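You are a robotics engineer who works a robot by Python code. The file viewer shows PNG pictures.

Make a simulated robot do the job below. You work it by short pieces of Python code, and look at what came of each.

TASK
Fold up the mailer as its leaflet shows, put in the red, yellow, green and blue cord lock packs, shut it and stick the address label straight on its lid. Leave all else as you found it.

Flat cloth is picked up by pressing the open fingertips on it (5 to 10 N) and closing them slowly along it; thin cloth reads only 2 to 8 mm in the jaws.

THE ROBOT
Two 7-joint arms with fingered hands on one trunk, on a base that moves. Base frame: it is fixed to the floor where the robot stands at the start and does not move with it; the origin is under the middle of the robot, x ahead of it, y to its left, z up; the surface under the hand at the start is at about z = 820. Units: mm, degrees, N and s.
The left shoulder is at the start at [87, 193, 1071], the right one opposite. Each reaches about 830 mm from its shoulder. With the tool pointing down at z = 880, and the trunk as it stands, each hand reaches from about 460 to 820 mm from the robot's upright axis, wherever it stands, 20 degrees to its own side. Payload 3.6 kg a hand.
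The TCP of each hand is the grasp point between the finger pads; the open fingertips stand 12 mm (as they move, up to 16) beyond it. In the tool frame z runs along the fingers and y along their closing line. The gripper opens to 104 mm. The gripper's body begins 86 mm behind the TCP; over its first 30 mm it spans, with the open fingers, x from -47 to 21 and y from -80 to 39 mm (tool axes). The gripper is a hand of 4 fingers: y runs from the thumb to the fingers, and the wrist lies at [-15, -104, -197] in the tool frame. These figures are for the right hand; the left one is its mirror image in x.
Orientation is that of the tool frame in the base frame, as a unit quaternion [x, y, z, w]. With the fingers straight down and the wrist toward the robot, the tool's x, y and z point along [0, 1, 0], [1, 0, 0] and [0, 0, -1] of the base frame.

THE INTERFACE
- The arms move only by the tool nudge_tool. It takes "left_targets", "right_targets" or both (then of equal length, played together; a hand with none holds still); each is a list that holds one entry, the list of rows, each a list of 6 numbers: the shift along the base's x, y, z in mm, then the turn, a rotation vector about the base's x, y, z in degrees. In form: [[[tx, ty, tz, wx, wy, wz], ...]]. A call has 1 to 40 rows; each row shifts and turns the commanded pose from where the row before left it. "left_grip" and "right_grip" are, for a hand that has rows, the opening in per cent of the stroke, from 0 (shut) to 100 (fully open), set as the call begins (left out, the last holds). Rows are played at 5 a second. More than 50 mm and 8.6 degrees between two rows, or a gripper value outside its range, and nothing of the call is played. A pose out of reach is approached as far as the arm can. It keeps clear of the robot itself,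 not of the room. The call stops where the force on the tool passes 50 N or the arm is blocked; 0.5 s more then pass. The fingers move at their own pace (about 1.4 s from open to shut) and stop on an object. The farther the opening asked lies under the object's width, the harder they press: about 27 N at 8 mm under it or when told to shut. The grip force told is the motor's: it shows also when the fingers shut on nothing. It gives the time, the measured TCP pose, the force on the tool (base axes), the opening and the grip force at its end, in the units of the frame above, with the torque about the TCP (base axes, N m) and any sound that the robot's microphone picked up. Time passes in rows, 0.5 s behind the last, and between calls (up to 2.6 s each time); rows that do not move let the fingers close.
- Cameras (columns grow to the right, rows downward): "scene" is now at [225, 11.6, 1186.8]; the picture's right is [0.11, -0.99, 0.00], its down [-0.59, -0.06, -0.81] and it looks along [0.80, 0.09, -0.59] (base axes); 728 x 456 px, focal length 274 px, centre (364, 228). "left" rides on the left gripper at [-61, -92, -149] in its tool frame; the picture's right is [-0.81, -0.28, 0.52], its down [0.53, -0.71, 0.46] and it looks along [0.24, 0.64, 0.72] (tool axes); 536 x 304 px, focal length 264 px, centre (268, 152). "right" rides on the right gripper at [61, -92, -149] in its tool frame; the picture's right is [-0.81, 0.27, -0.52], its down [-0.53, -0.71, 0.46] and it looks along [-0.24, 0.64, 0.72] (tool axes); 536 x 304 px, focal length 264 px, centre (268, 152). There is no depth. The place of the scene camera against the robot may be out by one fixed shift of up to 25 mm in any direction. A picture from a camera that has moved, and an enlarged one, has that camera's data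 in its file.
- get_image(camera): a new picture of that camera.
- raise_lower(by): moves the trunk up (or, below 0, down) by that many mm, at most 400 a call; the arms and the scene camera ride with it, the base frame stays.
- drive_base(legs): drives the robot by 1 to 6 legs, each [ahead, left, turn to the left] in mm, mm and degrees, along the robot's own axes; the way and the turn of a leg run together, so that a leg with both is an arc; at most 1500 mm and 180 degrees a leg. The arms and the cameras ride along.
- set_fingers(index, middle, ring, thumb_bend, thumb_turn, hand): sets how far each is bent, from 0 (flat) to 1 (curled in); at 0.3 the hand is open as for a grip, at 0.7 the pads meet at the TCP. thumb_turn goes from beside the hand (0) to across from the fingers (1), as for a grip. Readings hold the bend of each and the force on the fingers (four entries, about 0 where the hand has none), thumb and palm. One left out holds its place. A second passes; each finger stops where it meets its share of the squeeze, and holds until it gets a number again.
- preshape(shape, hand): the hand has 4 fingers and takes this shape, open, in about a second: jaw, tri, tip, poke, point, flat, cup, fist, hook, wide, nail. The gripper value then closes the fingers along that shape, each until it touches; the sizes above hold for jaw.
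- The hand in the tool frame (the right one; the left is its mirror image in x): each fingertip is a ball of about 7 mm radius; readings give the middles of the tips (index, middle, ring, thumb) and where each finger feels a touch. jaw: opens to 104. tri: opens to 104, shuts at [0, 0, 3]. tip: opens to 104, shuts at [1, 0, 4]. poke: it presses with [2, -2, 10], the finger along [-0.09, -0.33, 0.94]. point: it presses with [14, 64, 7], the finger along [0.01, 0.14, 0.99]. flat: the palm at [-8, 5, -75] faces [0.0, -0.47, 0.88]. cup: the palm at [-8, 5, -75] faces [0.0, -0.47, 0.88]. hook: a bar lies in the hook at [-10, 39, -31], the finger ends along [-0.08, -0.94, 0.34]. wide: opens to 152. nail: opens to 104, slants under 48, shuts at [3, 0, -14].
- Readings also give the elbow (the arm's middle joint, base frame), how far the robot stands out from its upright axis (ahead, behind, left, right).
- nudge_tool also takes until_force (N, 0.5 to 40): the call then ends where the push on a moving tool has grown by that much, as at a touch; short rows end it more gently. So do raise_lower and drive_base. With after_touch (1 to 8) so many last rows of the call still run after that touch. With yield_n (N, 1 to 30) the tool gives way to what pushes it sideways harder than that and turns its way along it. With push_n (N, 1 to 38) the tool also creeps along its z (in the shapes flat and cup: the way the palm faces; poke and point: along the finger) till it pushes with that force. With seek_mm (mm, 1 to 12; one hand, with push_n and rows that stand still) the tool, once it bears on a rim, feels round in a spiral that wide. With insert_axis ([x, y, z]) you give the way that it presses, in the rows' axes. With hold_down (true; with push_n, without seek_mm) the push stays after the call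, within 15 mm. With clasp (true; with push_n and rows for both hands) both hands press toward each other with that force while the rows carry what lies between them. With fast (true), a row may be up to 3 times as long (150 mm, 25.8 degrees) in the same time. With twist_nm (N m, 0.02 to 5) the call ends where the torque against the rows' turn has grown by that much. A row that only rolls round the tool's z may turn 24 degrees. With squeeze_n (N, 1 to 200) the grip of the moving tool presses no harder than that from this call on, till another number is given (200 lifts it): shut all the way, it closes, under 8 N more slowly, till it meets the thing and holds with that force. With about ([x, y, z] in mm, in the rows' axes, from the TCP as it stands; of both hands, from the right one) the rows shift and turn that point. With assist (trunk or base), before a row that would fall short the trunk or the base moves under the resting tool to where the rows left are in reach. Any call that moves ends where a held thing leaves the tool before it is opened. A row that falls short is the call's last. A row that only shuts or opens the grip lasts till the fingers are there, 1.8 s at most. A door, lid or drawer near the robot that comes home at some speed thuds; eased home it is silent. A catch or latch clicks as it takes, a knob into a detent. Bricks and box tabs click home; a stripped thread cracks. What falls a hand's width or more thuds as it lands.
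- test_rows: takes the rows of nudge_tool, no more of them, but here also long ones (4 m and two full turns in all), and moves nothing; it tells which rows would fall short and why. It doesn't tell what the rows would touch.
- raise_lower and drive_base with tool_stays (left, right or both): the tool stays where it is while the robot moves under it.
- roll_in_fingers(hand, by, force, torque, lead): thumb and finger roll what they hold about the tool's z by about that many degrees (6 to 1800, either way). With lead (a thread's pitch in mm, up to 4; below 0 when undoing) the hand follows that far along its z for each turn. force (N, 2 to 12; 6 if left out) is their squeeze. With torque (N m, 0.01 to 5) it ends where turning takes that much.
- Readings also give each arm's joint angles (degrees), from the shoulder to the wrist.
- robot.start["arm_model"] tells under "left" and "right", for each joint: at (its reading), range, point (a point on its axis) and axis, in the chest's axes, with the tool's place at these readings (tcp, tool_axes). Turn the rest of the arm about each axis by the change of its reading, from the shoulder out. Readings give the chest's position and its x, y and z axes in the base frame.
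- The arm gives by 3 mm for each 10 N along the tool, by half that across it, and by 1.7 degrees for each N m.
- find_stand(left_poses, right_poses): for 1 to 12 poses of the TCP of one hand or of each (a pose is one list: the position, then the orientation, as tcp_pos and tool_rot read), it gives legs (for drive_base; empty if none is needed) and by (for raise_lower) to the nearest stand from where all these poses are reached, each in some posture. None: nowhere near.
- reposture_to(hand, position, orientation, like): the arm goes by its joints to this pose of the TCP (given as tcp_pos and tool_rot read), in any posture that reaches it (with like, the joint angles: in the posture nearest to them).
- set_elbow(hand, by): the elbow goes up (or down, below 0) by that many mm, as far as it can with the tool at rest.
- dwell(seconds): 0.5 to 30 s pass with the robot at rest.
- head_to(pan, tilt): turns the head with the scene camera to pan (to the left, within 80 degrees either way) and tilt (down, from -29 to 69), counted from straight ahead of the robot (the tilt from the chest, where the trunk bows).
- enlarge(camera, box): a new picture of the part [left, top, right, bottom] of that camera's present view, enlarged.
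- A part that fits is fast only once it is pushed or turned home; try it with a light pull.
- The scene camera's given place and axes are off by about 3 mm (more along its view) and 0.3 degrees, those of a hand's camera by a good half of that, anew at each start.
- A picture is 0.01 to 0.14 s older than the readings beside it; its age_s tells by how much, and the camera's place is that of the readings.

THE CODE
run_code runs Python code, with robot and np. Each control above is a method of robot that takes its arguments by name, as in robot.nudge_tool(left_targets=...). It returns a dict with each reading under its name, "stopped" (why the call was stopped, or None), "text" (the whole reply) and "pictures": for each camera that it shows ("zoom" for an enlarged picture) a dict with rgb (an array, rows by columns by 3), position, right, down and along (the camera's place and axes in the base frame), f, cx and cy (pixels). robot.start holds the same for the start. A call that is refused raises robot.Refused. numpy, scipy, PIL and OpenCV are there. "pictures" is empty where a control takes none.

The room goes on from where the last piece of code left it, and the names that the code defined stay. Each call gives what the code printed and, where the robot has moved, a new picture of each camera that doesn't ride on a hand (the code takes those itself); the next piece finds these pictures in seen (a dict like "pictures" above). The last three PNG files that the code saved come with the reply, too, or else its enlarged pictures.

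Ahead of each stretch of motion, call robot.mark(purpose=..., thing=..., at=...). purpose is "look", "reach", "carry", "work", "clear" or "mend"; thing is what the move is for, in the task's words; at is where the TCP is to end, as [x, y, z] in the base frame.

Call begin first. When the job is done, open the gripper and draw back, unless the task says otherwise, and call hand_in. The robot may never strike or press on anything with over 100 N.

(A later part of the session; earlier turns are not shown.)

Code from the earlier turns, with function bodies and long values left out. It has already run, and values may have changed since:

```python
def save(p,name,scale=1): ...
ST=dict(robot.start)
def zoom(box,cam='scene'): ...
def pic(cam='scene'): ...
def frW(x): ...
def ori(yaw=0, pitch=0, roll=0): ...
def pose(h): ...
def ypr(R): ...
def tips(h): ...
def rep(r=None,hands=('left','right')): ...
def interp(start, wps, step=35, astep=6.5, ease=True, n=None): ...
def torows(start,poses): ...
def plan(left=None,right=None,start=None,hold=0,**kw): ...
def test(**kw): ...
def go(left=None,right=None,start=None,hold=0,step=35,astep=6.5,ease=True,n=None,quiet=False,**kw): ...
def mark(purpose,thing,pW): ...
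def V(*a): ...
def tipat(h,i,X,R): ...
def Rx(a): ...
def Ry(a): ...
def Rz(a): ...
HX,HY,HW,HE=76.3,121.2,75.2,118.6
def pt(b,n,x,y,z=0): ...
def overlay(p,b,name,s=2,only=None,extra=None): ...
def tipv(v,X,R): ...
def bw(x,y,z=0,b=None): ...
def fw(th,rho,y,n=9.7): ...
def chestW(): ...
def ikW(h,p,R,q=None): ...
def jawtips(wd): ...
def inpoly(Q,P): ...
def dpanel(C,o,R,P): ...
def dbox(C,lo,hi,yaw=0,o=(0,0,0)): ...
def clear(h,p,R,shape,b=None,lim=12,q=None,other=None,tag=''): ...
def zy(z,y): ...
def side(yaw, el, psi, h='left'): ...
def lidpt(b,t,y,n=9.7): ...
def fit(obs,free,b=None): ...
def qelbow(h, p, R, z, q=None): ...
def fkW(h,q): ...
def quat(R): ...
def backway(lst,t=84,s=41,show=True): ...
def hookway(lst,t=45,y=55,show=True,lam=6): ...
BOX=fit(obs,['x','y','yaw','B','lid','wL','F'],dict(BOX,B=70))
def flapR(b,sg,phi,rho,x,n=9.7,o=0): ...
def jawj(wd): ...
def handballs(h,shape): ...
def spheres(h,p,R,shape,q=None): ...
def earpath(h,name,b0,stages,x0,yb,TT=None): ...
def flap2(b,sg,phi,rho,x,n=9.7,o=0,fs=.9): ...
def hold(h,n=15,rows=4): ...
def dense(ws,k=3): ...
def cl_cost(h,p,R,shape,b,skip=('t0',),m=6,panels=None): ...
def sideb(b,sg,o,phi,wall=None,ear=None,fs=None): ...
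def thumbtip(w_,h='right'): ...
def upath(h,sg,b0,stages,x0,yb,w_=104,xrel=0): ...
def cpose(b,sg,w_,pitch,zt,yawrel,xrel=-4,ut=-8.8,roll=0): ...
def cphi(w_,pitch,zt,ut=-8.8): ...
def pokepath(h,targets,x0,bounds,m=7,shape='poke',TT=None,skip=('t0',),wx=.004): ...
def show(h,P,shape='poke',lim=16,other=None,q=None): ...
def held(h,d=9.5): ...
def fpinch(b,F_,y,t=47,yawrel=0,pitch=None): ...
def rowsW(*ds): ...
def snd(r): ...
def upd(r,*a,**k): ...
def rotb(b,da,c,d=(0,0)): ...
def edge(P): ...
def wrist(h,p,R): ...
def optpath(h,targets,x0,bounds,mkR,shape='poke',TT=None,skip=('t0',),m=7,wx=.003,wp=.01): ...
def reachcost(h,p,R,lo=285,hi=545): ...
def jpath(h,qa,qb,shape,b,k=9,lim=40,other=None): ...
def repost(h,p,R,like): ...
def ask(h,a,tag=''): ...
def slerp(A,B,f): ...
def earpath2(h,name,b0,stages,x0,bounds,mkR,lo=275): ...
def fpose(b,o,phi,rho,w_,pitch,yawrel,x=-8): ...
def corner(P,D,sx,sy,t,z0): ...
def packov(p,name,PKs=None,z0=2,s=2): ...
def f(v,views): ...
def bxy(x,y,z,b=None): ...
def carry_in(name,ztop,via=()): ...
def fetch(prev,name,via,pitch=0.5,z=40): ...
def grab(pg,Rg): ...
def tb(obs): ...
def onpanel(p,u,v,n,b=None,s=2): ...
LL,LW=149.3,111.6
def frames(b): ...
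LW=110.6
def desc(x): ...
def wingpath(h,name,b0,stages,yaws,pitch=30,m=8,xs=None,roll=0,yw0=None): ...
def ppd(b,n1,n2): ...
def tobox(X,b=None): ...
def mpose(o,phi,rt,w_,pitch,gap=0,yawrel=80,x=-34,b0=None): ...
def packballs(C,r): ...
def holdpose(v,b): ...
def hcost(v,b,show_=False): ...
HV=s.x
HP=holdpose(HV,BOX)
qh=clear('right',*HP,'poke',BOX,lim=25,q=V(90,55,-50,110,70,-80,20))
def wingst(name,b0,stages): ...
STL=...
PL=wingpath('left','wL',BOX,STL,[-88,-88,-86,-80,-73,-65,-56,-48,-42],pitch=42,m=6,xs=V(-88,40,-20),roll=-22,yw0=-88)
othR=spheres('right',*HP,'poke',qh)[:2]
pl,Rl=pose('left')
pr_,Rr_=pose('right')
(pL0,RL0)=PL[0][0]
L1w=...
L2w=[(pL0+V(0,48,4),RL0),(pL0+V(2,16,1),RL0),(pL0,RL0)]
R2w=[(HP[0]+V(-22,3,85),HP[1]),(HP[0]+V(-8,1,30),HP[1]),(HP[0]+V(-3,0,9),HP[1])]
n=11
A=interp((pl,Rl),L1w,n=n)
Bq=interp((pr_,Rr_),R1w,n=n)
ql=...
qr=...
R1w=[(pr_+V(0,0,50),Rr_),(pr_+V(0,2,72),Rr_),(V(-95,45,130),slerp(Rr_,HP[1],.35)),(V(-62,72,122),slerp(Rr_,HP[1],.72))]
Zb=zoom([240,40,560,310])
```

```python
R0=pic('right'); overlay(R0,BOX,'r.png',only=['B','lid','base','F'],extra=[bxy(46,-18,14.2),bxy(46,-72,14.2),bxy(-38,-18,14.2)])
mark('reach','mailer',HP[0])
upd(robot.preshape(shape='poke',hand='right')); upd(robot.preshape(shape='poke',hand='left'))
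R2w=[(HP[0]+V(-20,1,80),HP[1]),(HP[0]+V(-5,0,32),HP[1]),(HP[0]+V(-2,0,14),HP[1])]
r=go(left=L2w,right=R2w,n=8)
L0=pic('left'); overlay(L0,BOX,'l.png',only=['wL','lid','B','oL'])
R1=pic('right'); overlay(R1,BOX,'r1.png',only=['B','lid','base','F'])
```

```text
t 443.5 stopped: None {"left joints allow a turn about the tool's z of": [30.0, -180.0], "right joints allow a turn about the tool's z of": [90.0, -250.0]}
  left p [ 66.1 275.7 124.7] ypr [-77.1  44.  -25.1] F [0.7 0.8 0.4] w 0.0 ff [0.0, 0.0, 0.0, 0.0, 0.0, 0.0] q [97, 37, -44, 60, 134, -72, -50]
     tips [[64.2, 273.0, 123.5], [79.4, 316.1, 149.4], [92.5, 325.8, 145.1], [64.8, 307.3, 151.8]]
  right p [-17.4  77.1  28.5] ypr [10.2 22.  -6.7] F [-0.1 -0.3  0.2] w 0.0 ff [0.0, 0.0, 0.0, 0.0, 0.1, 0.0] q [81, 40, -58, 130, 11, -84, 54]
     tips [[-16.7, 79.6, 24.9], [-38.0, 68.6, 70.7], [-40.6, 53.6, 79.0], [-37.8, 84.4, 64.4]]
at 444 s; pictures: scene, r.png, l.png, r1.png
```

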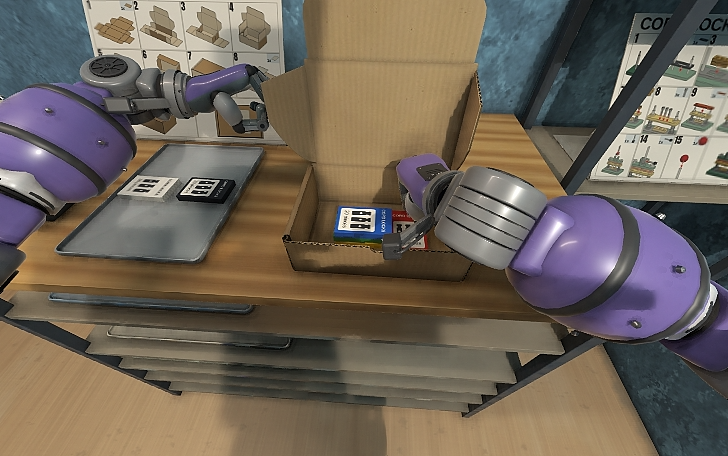

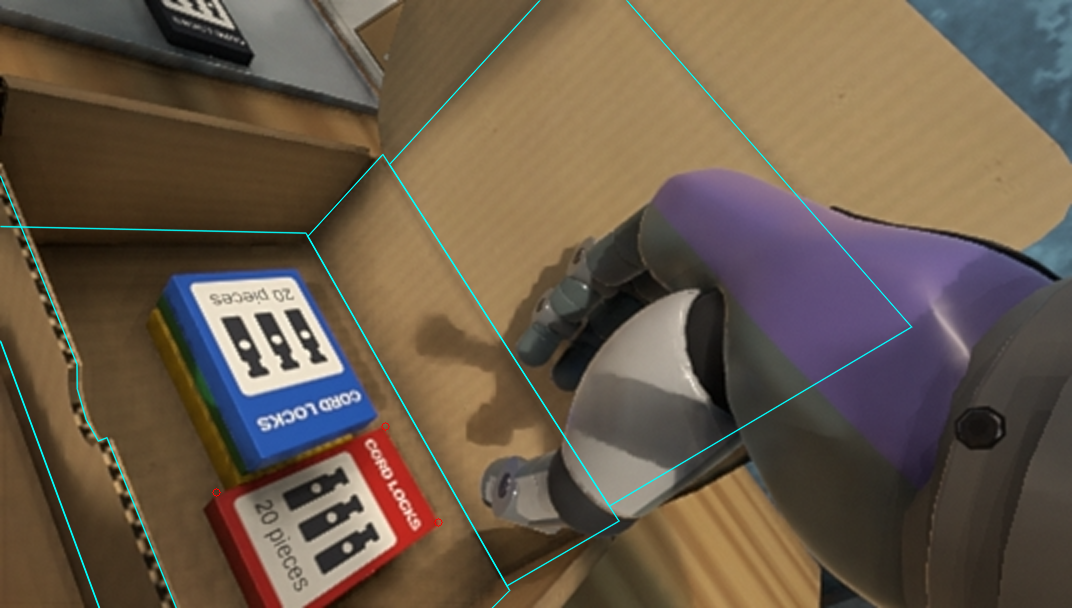

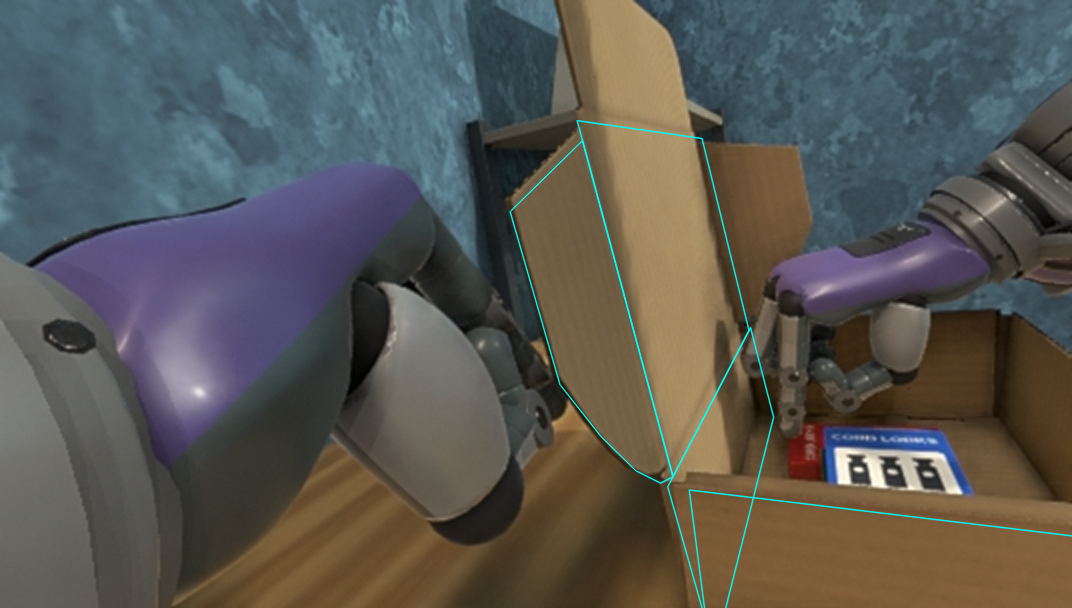

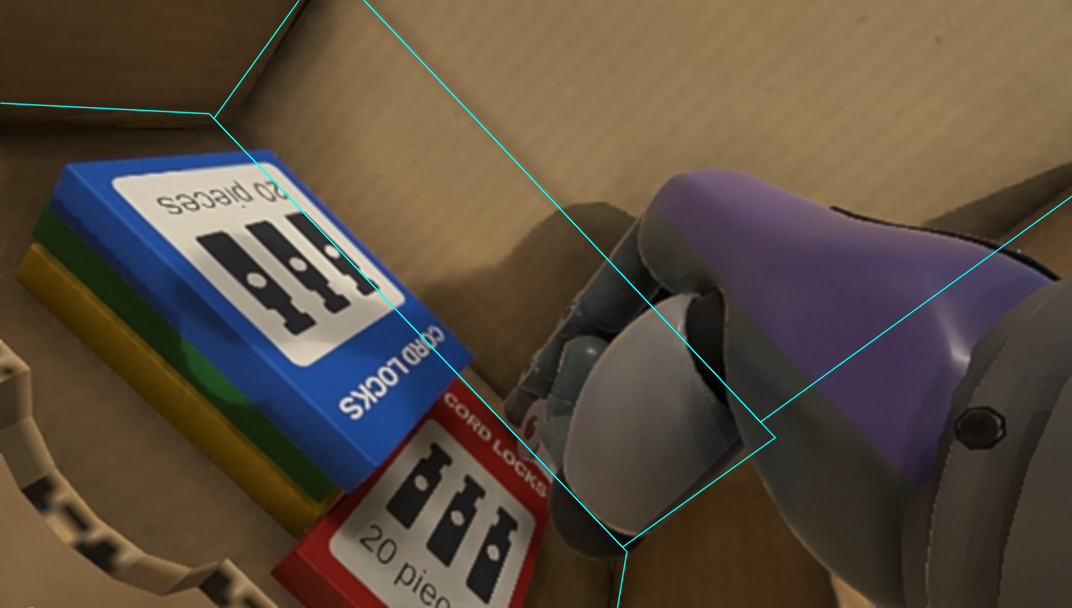

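```python
Zb=zoom([240,40,560,310]); overlay(Zb,BOX,'o.png')
Lz=zoom([360,120,500,260],'left'); save(Lz,'l.png',2.6)
print(ST['right_fingertips'],ST['right_bend'])
```

```text
[[2.7, -0.2, 3.5], [-9.6, -4.7, -46.5], [-24.8, -7.1, -54.6], [6.5, -3.6, -41.3]] [0.71, 0.93, 0.95, 1.0, 1.0]
at 444 s; pictures: o.png, l.png
```

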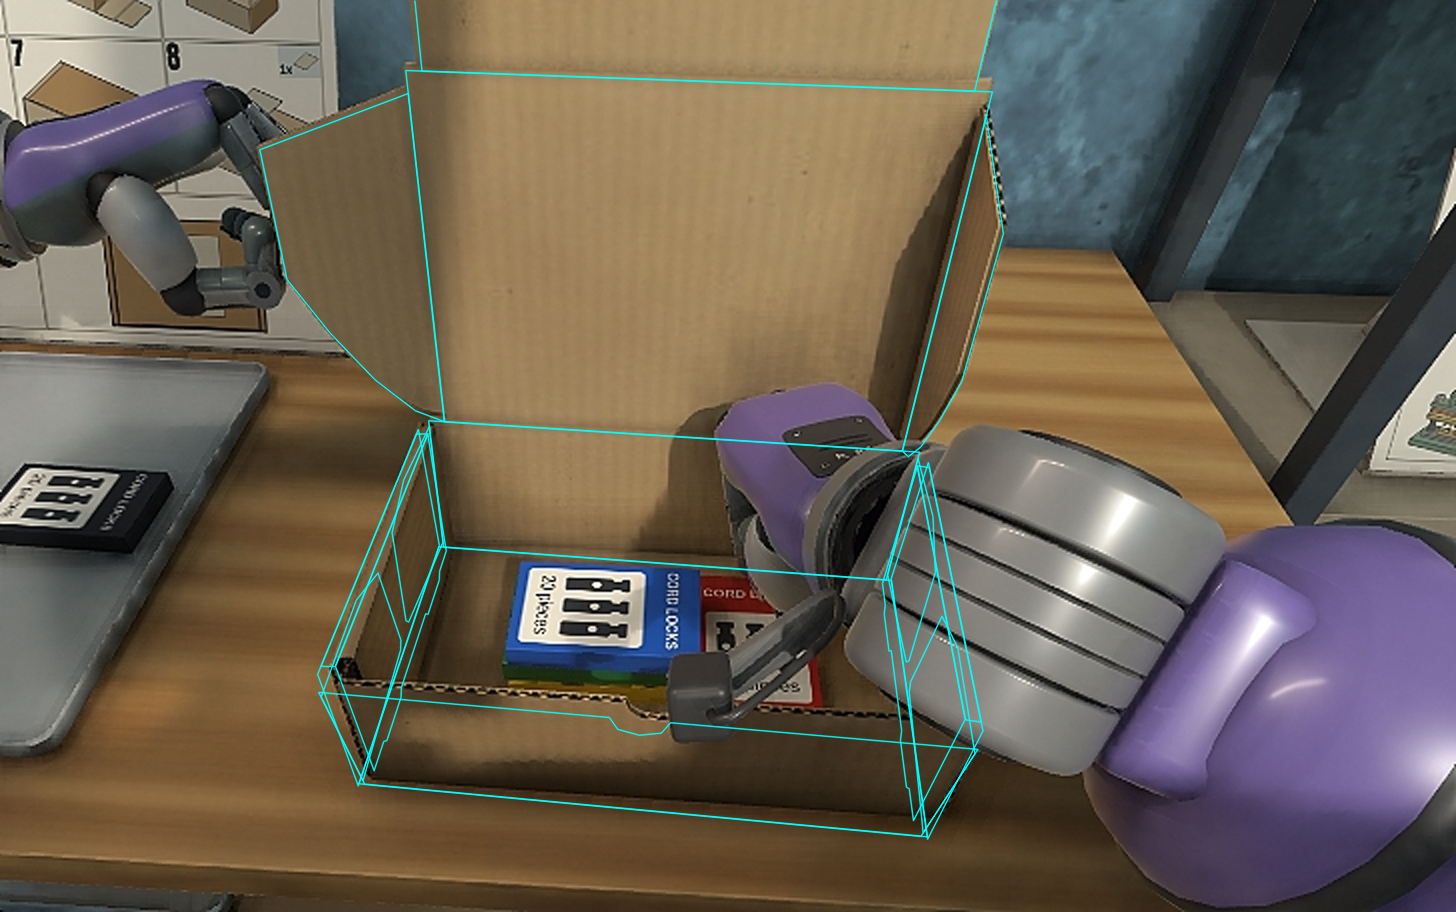

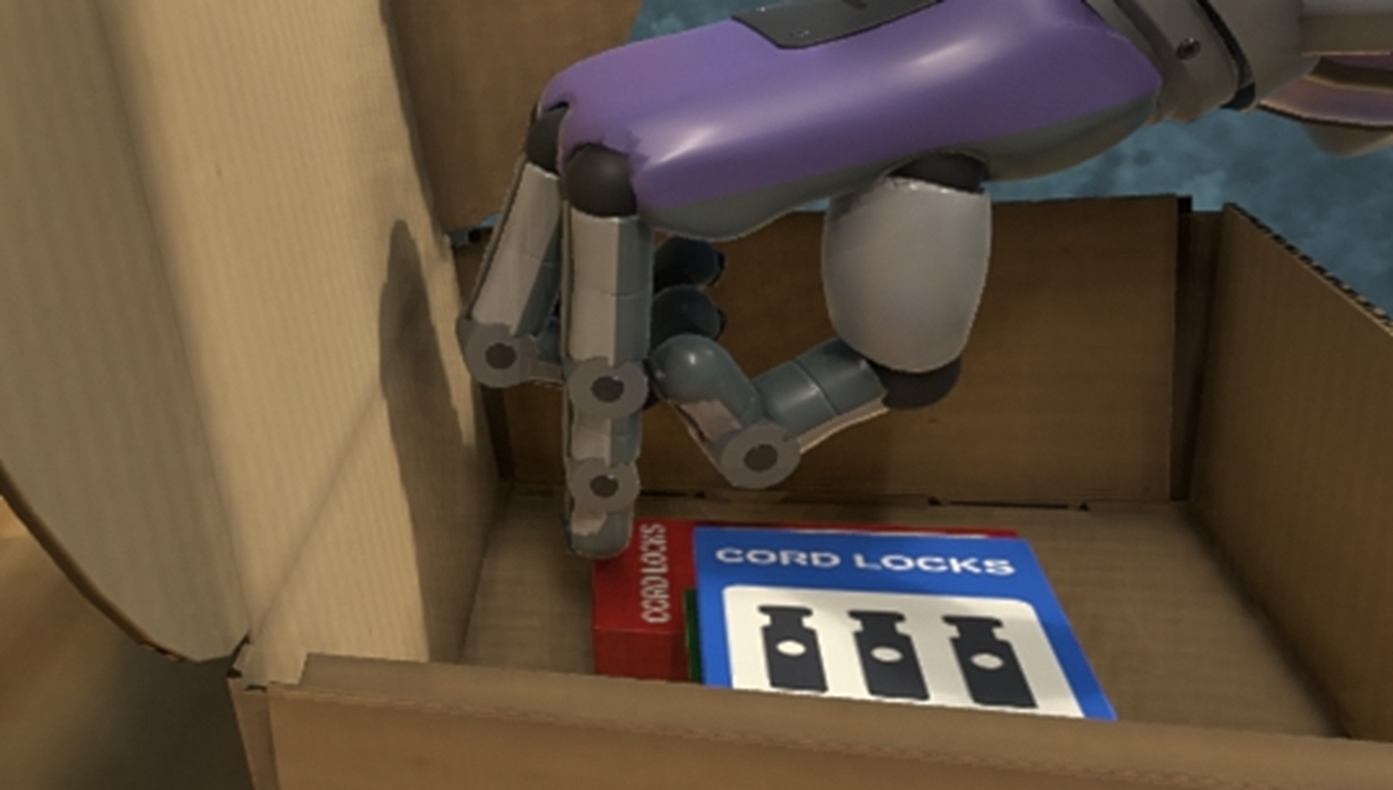

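```python
ob=[(Zb,374,779,'base',-HX-1.3,HY+1.3,-1.3),(Zb,935,819,'base',-HX-1.3,-HY-1.3,-1.3),(Zb,340,682,'F',-75.2,118.6),(Zb,625,697,'F',-75.2,11),(Zb,992,79,'lid',LL+1,-LW-1.3),(Zb,405,62,'lid',LL+1,LW+1.3),(Zb,1006,218,'wR',119,-65.5),(Zb,260,146,'wL',119,65.5),(Zb,960,372,'wR',66,-65.5),
(L0,508,204,'wL',119,65.5),(L0,580,108,'lid',LL+1,LW+1.3),(L0,560,386,'wL',66,65.5),(L0,1013,313,'F',-75.2,-118.6),(L0,799,146,'wR',119,-65.5),(L0,678,481,'oL',77.4,75.8),(R1,230,563,'F',-75.2,-11),(R1,8,345,'F',-75.2,11)]
b=fit(ob,['x','y','yaw','F','B','lid','wR','wL'],BOX); BOX.update(b)
overlay(L0,BOX,'l.png',only=['wL','lid','B','oL','F','wR']); overlay(Zb,BOX,'o.png')
HP=holdpose(HV,BOX); print(HP[0],pose('right')[0], tobox(tips('right')[0]))
PL=wingpath('left','wL',BOX,STL,[-85,-85,-83,-77,-70,-62,-54,-46,-40],pitch=42,m=6,xs=V(-77,44,-25),roll=-22,yw0=-85)
show('left',PL,lim=12,other=spheres('right',*HP,'poke')[:2])
```

```text
{'x': -57.5, 'y': 126.1, 'yaw': -5.1, 'F': 84.6, 'B': 88.1, 'lid': -6.2, 'wR': 92.4, 'wL': -3.8} res mm [1.3, 2.4, 0.8, 1.0, 1.5, 3.0, 2.0, 1.7, 1.4, 2.5, 3.5, 0.5, 2.9, 2.4, 3.0, 1.1, 3.8]
[-6.8 75.7 11.9] [-17.4  77.1  28.5] [ 44.9 -42.7  24.9]
[-76.  44. -26.][ 64. 272. 126.] l p [66, 276, 126] q [96, 38, -44, 62, 134, -69, -49]  t0/wL:5 th/wL:6 f0/wL:6 t3/wL:7
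[-77.  42. -39.][ 39. 275. 128.] l p [41, 278, 128] q [96, 39, -47, 62, 137, -74, -37]  t0/wL:-3 f0/wL:5 th/wL:6 t3/wL:9
[-77.  42. -35.][ 22. 274. 127.] l p [24, 277, 127] q [93, 42, -46, 70, 136, -70, -38]  t0/wL:-3 f0/wL:6 th/wL:8
[-73.  42. -34.][  9. 264. 126.] l p [11, 268, 127] q [89, 47, -45, 82, 135, -60, -35]  t0/wL:-2 f0/wL:6
[-67.  44. -34.][  2. 249. 127.] l p [3, 253, 128] q [84, 52, -45, 94, 133, -46, -30]  t0/wL:-2 f0/wL:6
[-59.  46. -33.][  2. 232. 129.] l p [3, 235, 129] q [82, 55, -48, 104, 125, -28, -22]  t0/wL:-2 f0/wL:6
[-50.  48. -31.][  8. 214. 129.] l p [8, 217, 129] q [97, 61, -71, 113, 104, -5, 3]  t0/wL:-2 f0/wL:6 f1/wL:9
[-41.  49. -30.][ 15. 199. 130.] l p [15, 203, 130] q [134, 57, -117, 119, 138, 24, -19]  t0/wL:-2 f1/wL:6 f0/wL:6 f1/lid:12
[-33.  52. -27.][ 28. 188. 129.] l p [27, 192, 129] q [136, 50, -122, 122, 149, 44, -29]  t0/wL:-2 f1/wL:6 f0/wL:7 f2/wL:10 f1/lid:11
at 444 s; pictures: l.png, o.png
```

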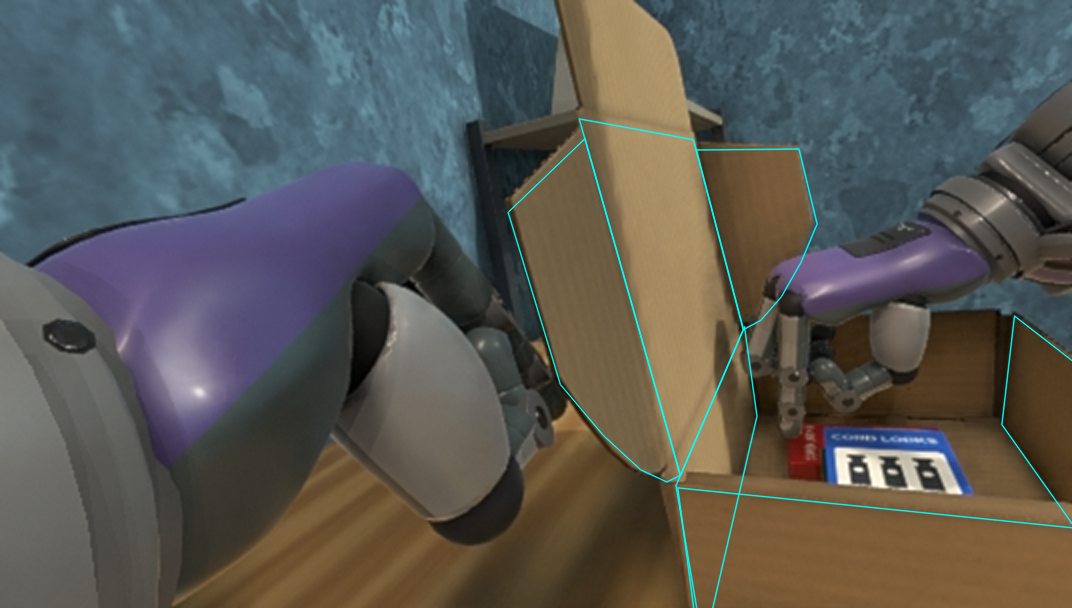

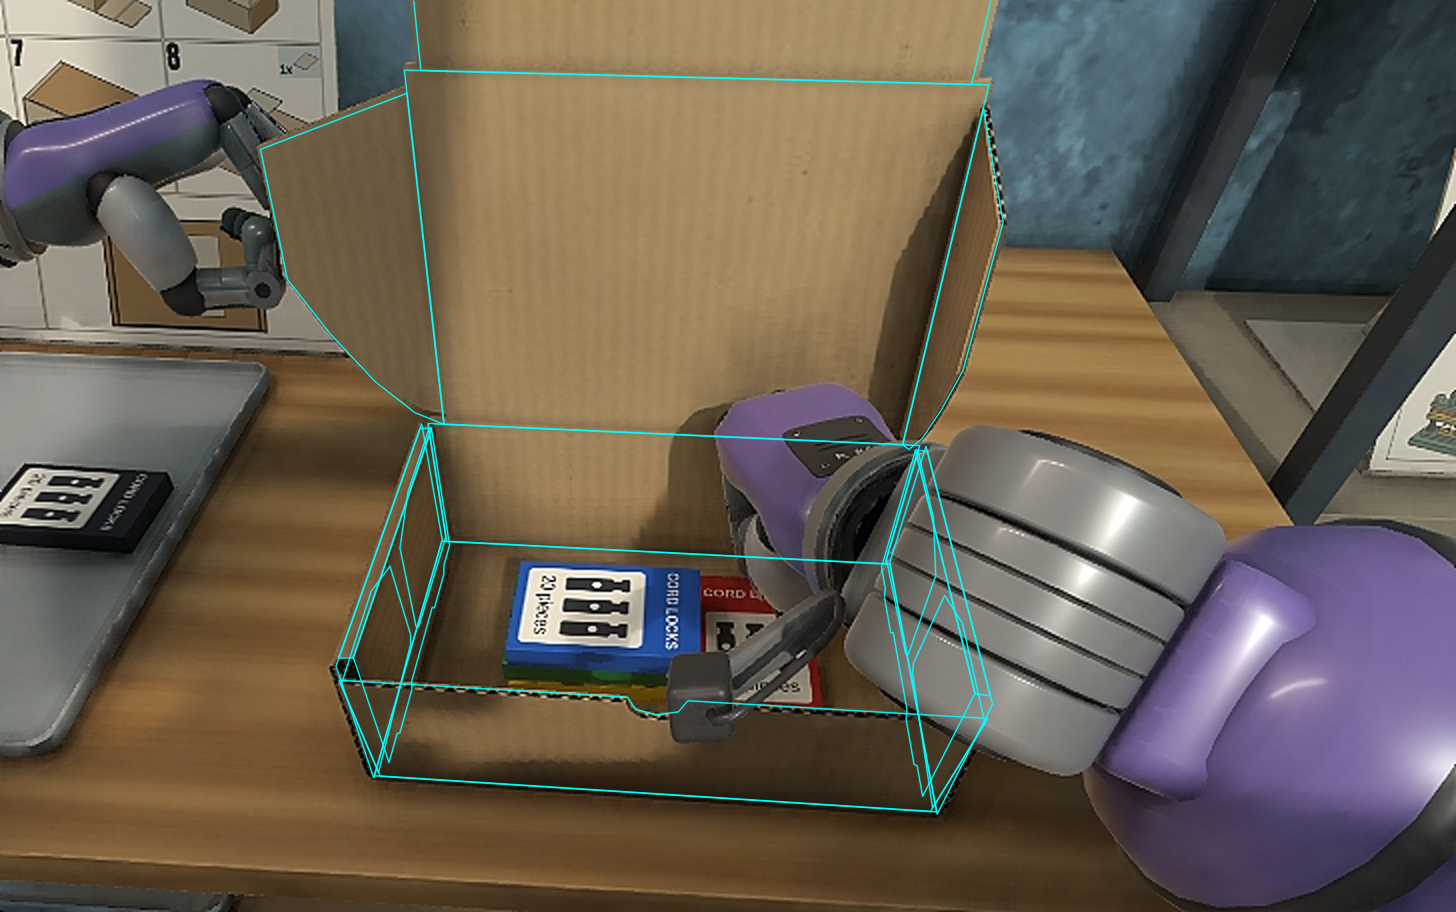

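```python
HP=holdpose([55,-43.7,17,24,-6.7],BOX)
mark('work','mailer',HP[0])
r=go(right=[(HP[0]+V(0,0,13),HP[1]),(HP[0]+V(0,0,-2),HP[1])],step=5,ease=False,until_force=3)
if pose('right')[0][2]<16: r=hold('right',18)
Lz=zoom([360,120,500,260],'left'); save(Lz,'l.png',2.6)
L0=pic('left'); overlay(L0,BOX,'l0.png',only=['wL','lid','B','oL','F','wR'])
```

```text
t 445.5 stopped: stopped in row 6 (right hand): the force on the tool changed by as much as was asked; the commanded pose now lies on the row's line, as far along as the tool got {'right_touch': [[2.9, -1.4, 8.3], None, None, None], "right joints allow a turn about the tool's z of": [100.0, -250.0], 'stopped in row 6 (right hand)': "the force on the tool changed by as much as was asked; the commanded pose now lies on the row's line, as far along as the tool got"}
  right p [-10.4  76.3  11.1] ypr [11.7 24.2 -6.5] F [-1.   0.1  1.1] w 0.0 ff [0.7, 0.0, 0.0, 0.0, 0.0, 0.0] q [78, 41, -58, 128, 7, -77, 54]
     tips [[-8.8, 78.0, 9.4], [-32.3, 66.8, 52.4], [-34.8, 51.6, 60.5], [-32.3, 82.6, 46.3]]
t 446.8 stopped: None {'left_mean force': [0.1, 0.01, 0.02], 'right_mean force': [-2.78, 1.71, 13.04], 'right_still pressing with': 18, 'right_touch': [[4.5, 3.3, 10.0], None, None, None], "right joints allow a turn about the tool's z of": [110.0, -250.0]}
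  right p [-9.8 76.4 11.3] ypr [11.8 25.1 -6.3] F [-4.7  2.2 16.8] w 0.0 ff [17.0, 0.1, 0.0, 0.0, 0.0, 0.0] q [77, 42, -58, 128, 7, -76, 54]
     tips [[-8.2, 78.1, 9.6], [-32.2, 66.5, 52.2], [-34.7, 51.2, 60.2], [-32.2, 82.3, 46.3]]
at 447 s; pictures: scene, l.png, l0.png
```

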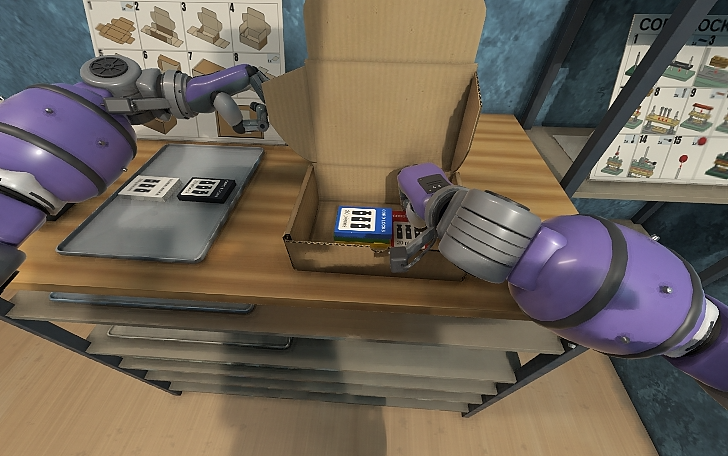

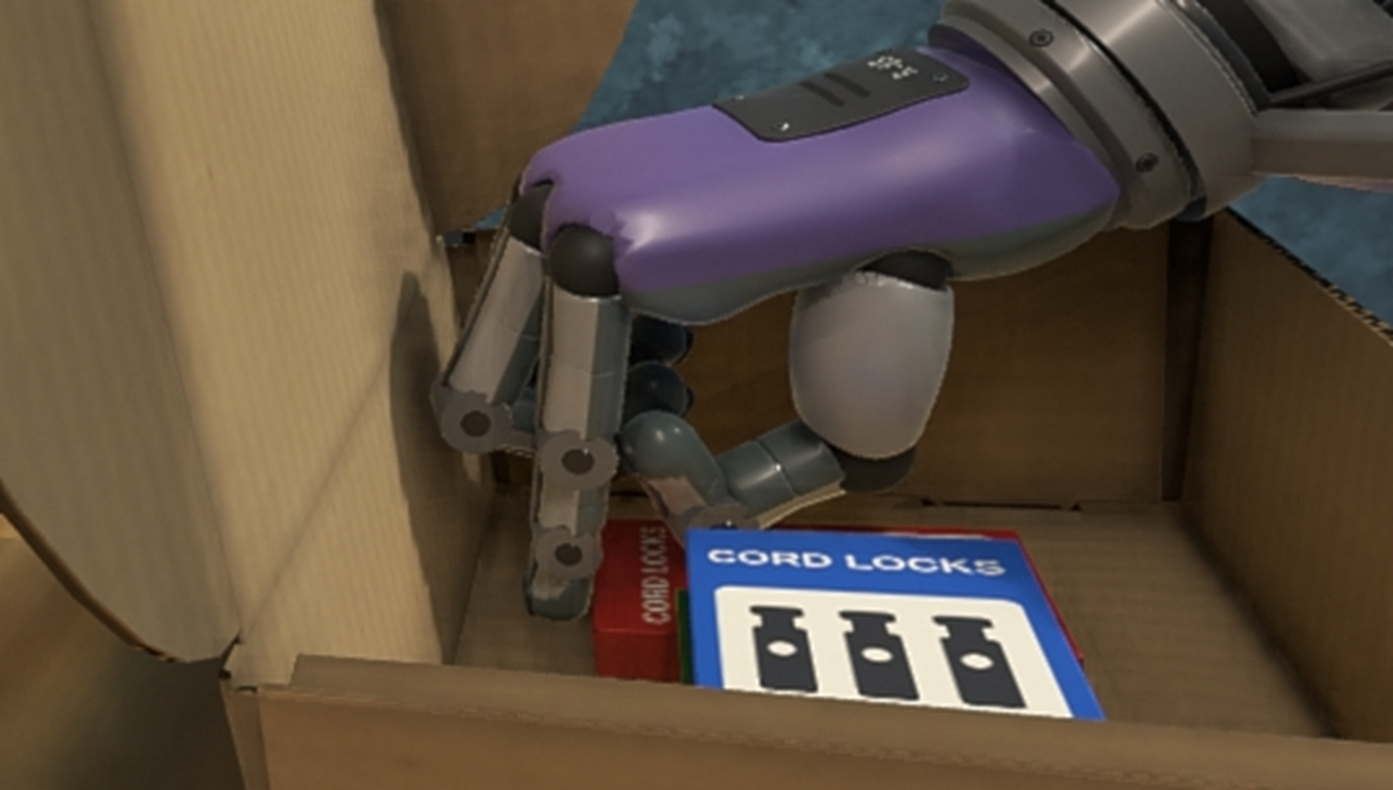

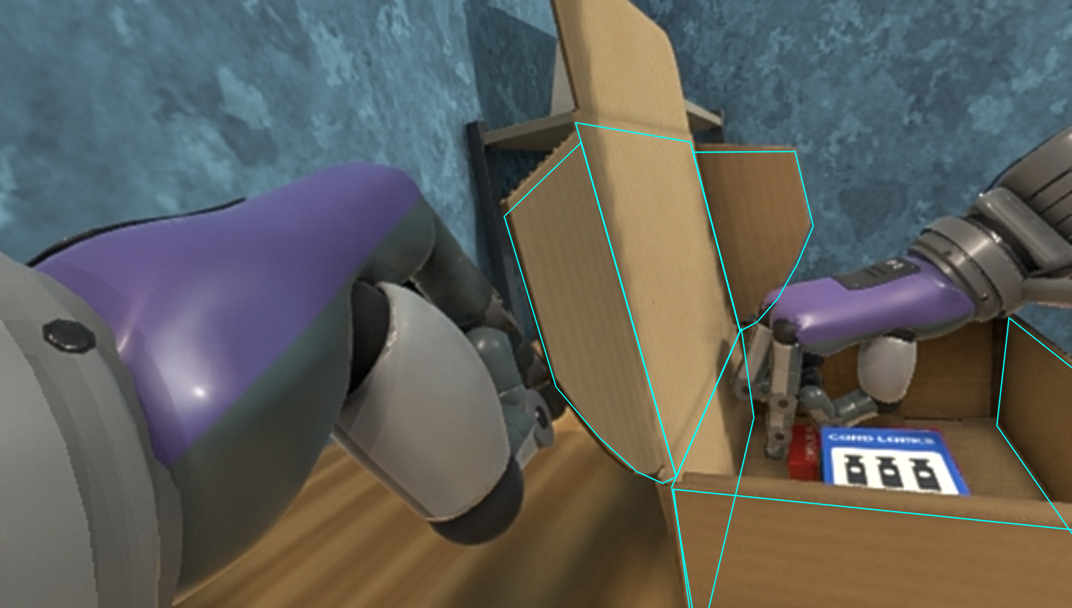

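```python
ax=Rz(BOX['yaw'])@V(0,1,0)
def tipR(deg,n):
    r=upd(robot.nudge_tool(right_targets=[rowsW(*[(0,0,0,*(ax*deg/n))]*n,(0,0,0),(0,0,0))],push_n=18,hold_down=True)); rep(r,['right']); return r
r=tipR(6,3)
if ST['right_finger forces'][1]<0.8: r=tipR(3,2)
Lz=zoom([360,120,500,260],'left'); save(Lz,'l.png',2.6)
L0=pic('left'); overlay(L0,BOX,'l0.png',only=['wL','lid','B','oL','F','wR'])
```

```text
t 448.3 stopped: None {'left_mean force': [-0.15, -0.22, 0.06], 'right_mean force': [-7.35, 2.08, 19.01], 'right_still pressing with': 18, 'right_touch': [[3.9, 7.3, 12.9], [-14.2, 37.4, -26.0], None, None], "right joints allow a turn about the tool's z of": [50.0, -230.0]}
  right p [-9.2 76.2 11.5] ypr [12.4 20.2 -4.9] F [-7.5  1.5 18.6] w 0.0 ff [20.8, 8.4, 0.0, 0.0, 0.0, 0.0] q [80, 41, -57, 127, 14, -78, 52]
     tips [[-6.3, 78.8, 9.1], [-29.1, 66.3, 56.2], [-29.8, 50.6, 62.2], [-28.6, 81.8, 48.3]]
at 448 s; pictures: scene, l.png, l0.png
```

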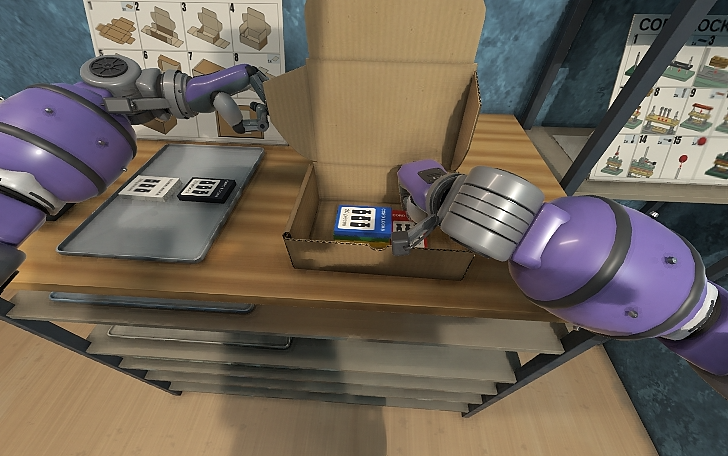

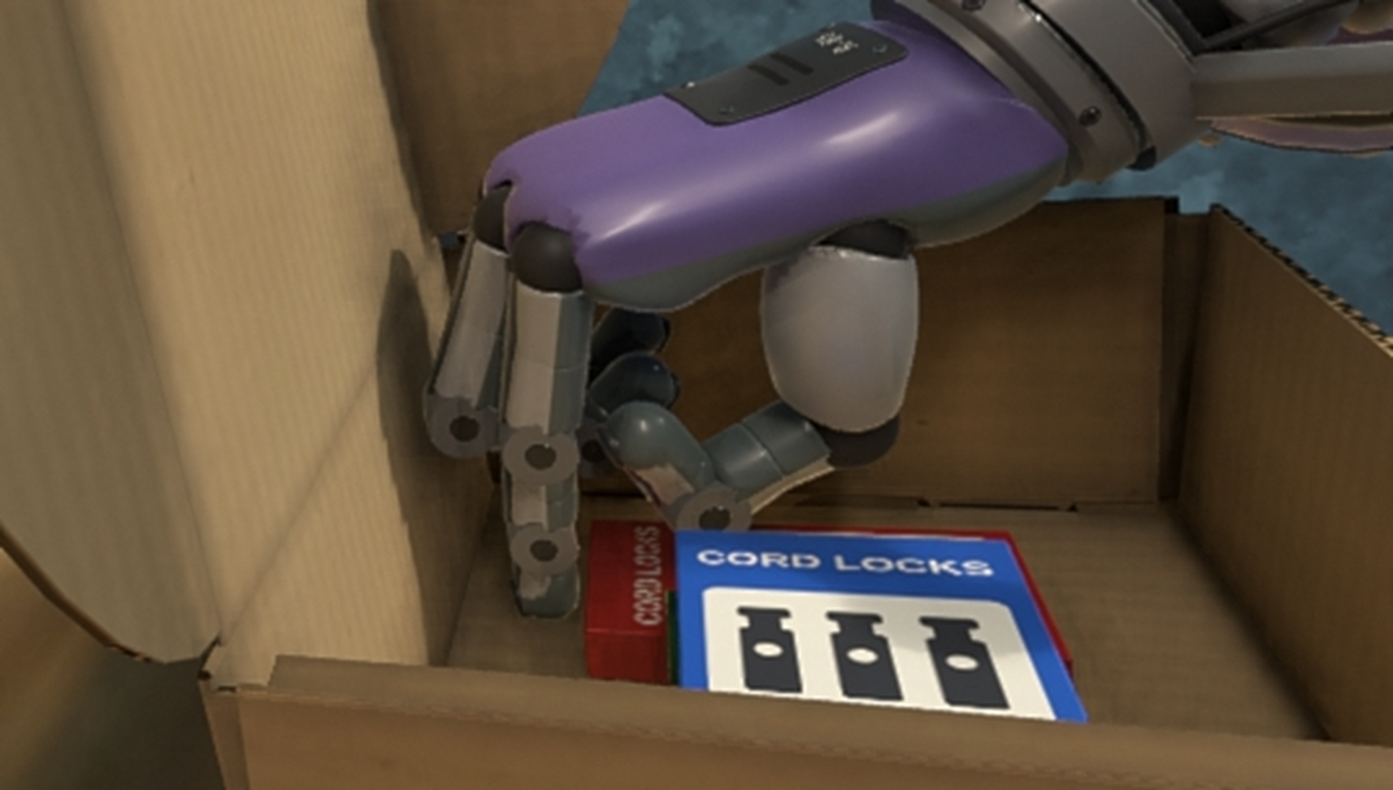

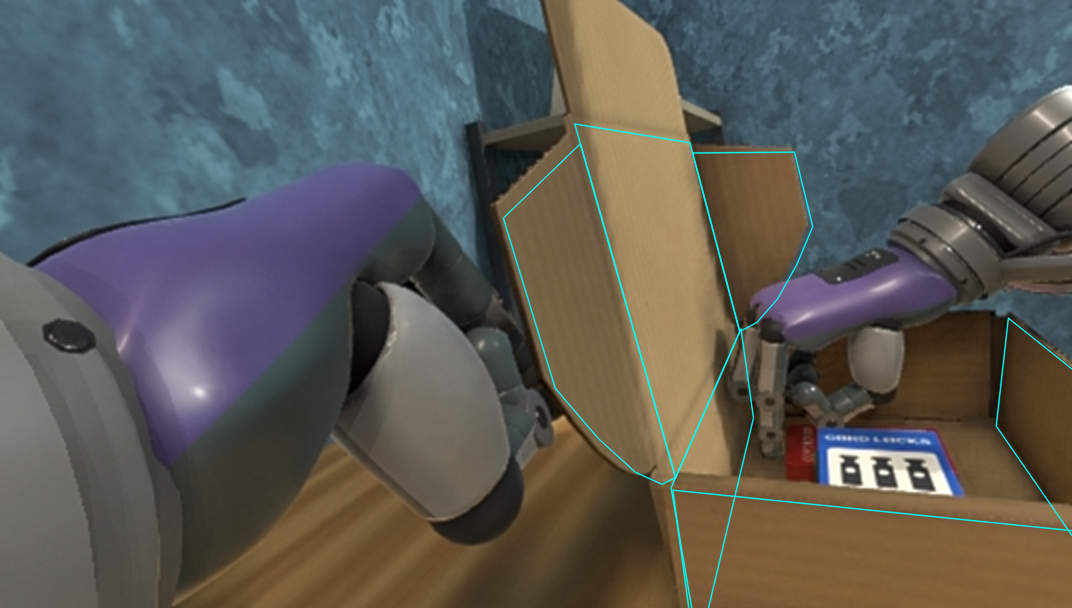

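```python
Zb=zoom([240,40,560,310])
b=fit([(L0,493,205,'wL',119,65.5),(L0,568,113,'lid',LL+1,LW+1.3),(L0,551,392,'wL',66,65.5),(L0,1005,315,'F',-75.2,-118.6),(L0,792,148,'wR',119,-65.5),(L0,665,487,'oL',77.4,75.8)],['x','yaw','lid'],dict(BOX,B=85,wL=-2)); BOX.update(b)
l0=BOX['lid']
STL=[(0,85,l0,52,46,4),(8,85.5,l0+7,52,46,0),(25,86,l0+10,52,45,0),(50,85.5,l0+7,51,43,0),(75,85,l0+4,50,41,0),(100,85,l0+1,49,40,0),(125,85,l0-1,48,41,0),(145,85,l0-3,49,43,0),(163,85,l0-6,50,45,0)]
PL=wingpath('left','wL',BOX,STL,[-85,-85,-83,-77,-70,-62,-54,-46,-40],pitch=42,m=6,xs=V(-77,44,-25),roll=-22,yw0=-85)
print([(np.round(x[0][0]).tolist(),ppd(x[1],'wL','sL')) for x in PL[:5]], pose('left')[0])
mark('work','lid wing of the mailer',PL[-1][0][0])
r=go(left=[x[0] for x in PL[1:3]],step=6,astep=3,ease=False,until_force=7,hold=2); rep(None,['right'])
L0=pic('left'); overlay(L0,PL[2][1],'l0.png',only=['wL','lid','B','oL'])
Zb=zoom([230,50,390,270]); save(Zb,'o.png',2)
```

```text
{'x': -55.3, 'yaw': -5.4, 'lid': -1.2} res mm [4.0, 3.5, 2.0, 3.1, 5.9, 1.1]
[([60.0, 276.0, 127.0], np.float64(9.5)), ([43.0, 278.0, 128.0], np.float64(7.7)), ([26.0, 277.0, 127.0], np.float64(4.1)), ([12.0, 268.0, 127.0], np.float64(2.3)), ([5.0, 253.0, 128.0], np.float64(3.4))] [ 63.1 276.4 127.2]
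t 450.9 stopped: None {'left_mean force': [2.33, 0.59, -0.22], 'left_touch': [[-5.5, 0.6, 5.7], None, None, None], 'right_mean force': [-5.04, 0.96, 18.14], 'right_still pressing with': 18, 'right_touch': [[12.6, 2.0, 10.8], [-14.4, 39.1, -26.7], None, None], "left joints allow a turn about the tool's z of": [40.0, -170.0]}
  left p [ 27.1 276.5 128. ] ypr [-76.6  41.2 -36.1] F [ 2.6 -0.7  0. ] w 0.0 ff [2.2, 0.1, 0.0, 0.0, 0.0, 0.0] q [93, 41, -45, 69, 135, -71, -37]
     tips [[26.0, 272.6, 128.0], [45.5, 316.7, 149.4], [57.8, 326.2, 142.6], [31.6, 308.1, 154.7]]
  right p [-9.  73.3 13.5] ypr [12.1 20.5 -5.1] F [-2.8 -1.4 20.7] w 0.0 ff [23.5, 10.6, 0.2, 0.0, 0.1, 0.0] q [80, 41, -57, 126, 14, -78, 52]
     tips [[-9.6, 80.7, 10.2], [-27.7, 64.8, 56.3], [-29.9, 48.0, 64.2], [-28.5, 79.1, 50.2]]
at 451 s; pictures: scene, l0.png, o.png
```

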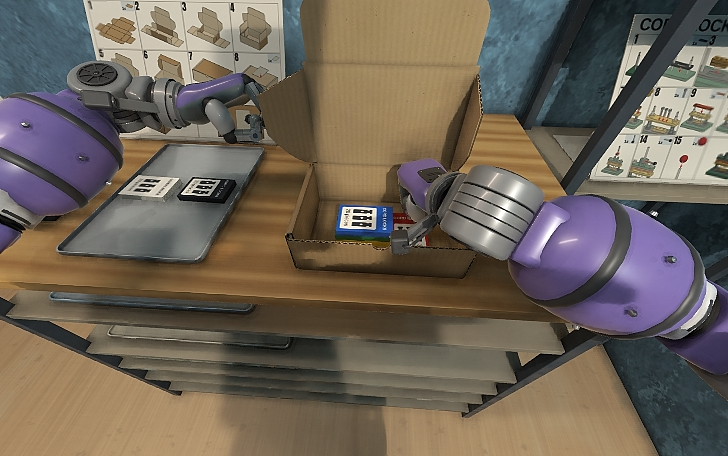

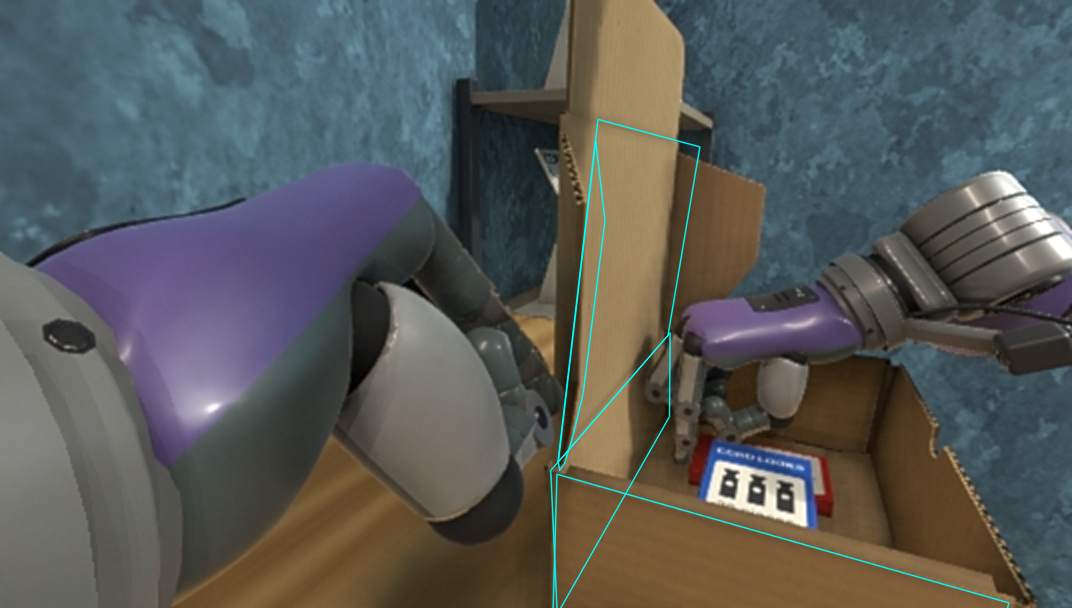

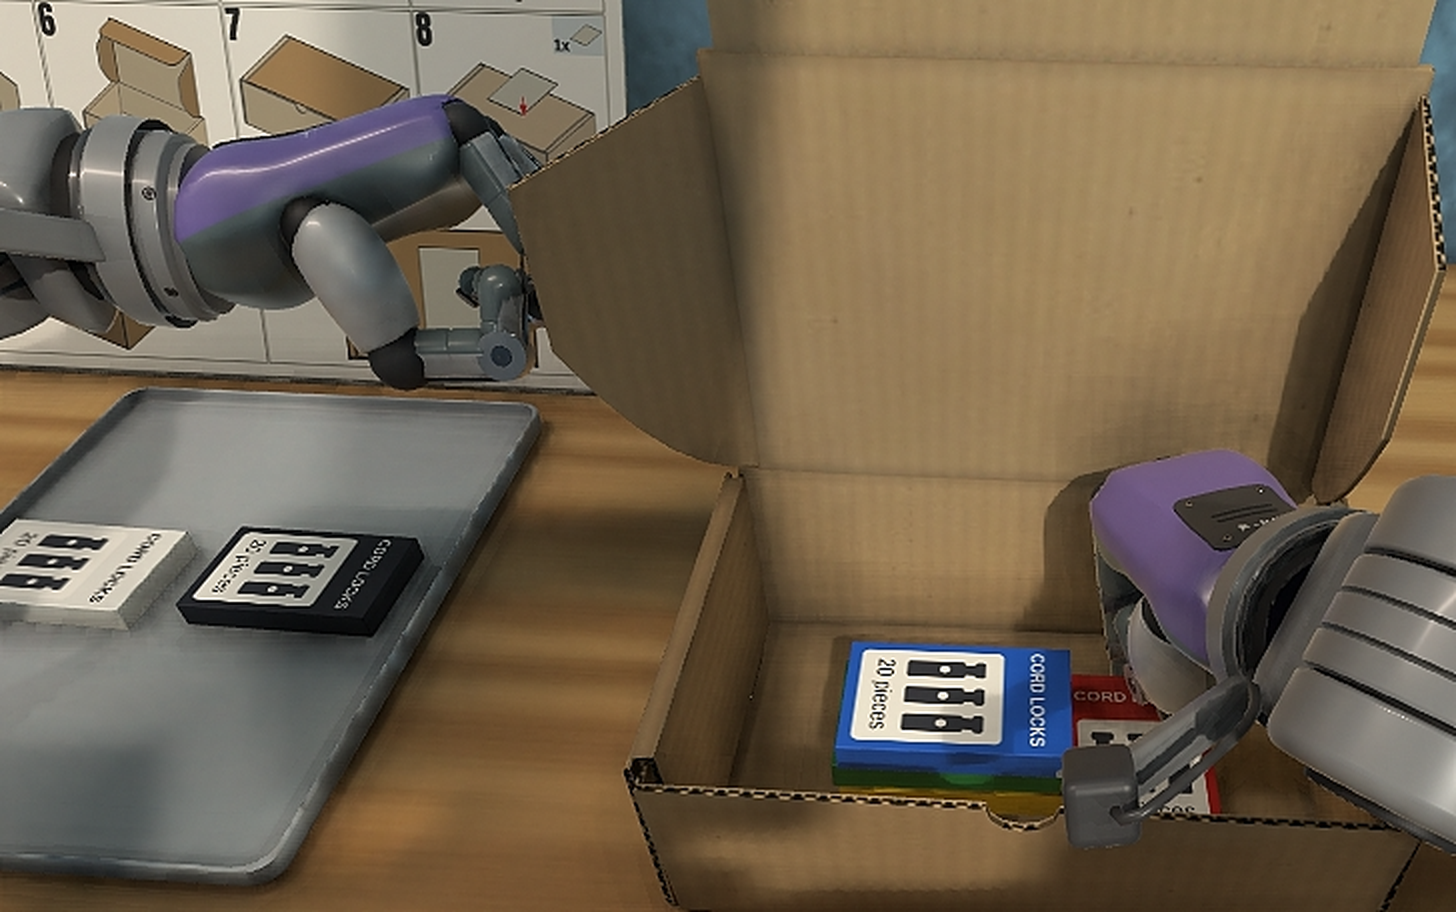

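```python
STL=[(55,85,l0+2,51,44,0),(78,85,l0+1,50,42,0),(100,85,l0,49,40,0),(125,85,l0-1,48,41,0),(145,85,l0-3,49,43,0),(163,85,l0-6,50,45,0)]
PL=wingpath('left','wL',BOX,STL,[-76,-69,-62,-54,-46,-40],pitch=42,m=6,xs=V(-76.6,41.2,-36),roll=-24,yw0=-83)
show('left',PL,lim=10,other=spheres('right',*pose('right'),'poke')[:2])
r=go(left=[x[0] for x in PL[:4]],step=6,astep=3,ease=False,until_force=6,hold=2); rep(None,['right'])
L0=pic('left'); overlay(L0,PL[3][1],'l0.png',only=['wL','lid','B','oL'])
Zb=zoom([230,50,390,270]); overlay(Zb,PL[3][1],'o.png',only=['wL','lid','F'])
```

```text
[-71.  42. -37.][ 13. 262. 129.] l p [14, 265, 130] q [88, 46, -44, 82, 134, -58, -32]  t0/wL:-2 f0/wL:6
[-65.  43. -36.][  4. 247. 130.] l p [6, 251, 130] q [84, 51, -44, 93, 131, -45, -27]  t0/wL:-2 f0/wL:6
[-58.  45. -35.][  3. 232. 129.] l p [3, 235, 129] q [82, 54, -47, 103, 124, -30, -20]  t0/wL:-2 f0/wL:6
[-50.  48. -33.][  5. 214. 129.] l p [5, 218, 129] q [98, 61, -73, 113, 100, -4, 9]  t0/wL:-2 f0/wL:6 f1/wL:10
[-41.  49. -31.][ 12. 200. 130.] l p [12, 203, 130] q [131, 57, -115, 119, 138, 26, -19]  t0/wL:-2 f1/wL:6 f0/wL:6
[-32.  53. -29.][ 25. 189. 129.] l p [24, 192, 129] q [133, 50, -120, 123, 149, 46, -30]  t0/wL:-2 f1/wL:6 f0/wL:7
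t 455.1 stopped: None {'left_mean force': [0.31, 1.63, -0.19], 'left_touch': [[-4.9, 3.8, 11.2], None, None, None], 'right_mean force': [-5.41, 1.32, 17.19], 'right_still pressing with': 18, 'right_touch': [[4.9, 1.2, 9.9], None, None, None], "left joints allow a turn about the tool's z of": [0.0, 0.0]}
  left p [  4.2 219.2 127.5] ypr [-49.8  47.8 -33.2] F [-0.6  1.4  0.9] w 0.0 ff [1.4, 0.0, 0.0, 0.0, 0.0, 0.0] q [99, 61, -74, 113, 106, -3, 4]
     tips [[4.4, 215.4, 128.1], [-2.4, 263.9, 146.8], [3.9, 278.1, 140.1], [-10.6, 249.7, 151.8]]
  right p [-10.   76.6  11.1] ypr [12.6 19.2 -4.6] F [-6.4  0.6 16.6] w 0.0 ff [17.0, 0.0, 0.1, 0.0, 0.1, 0.0] q [80, 41, -56, 126, 16, -78, 52]
     tips [[-11.1, 79.0, 8.6], [-27.1, 66.8, 54.4], [-29.6, 50.9, 62.1], [-28.6, 82.0, 48.4]]
at 455 s; pictures: scene, l0.png, o.png
```

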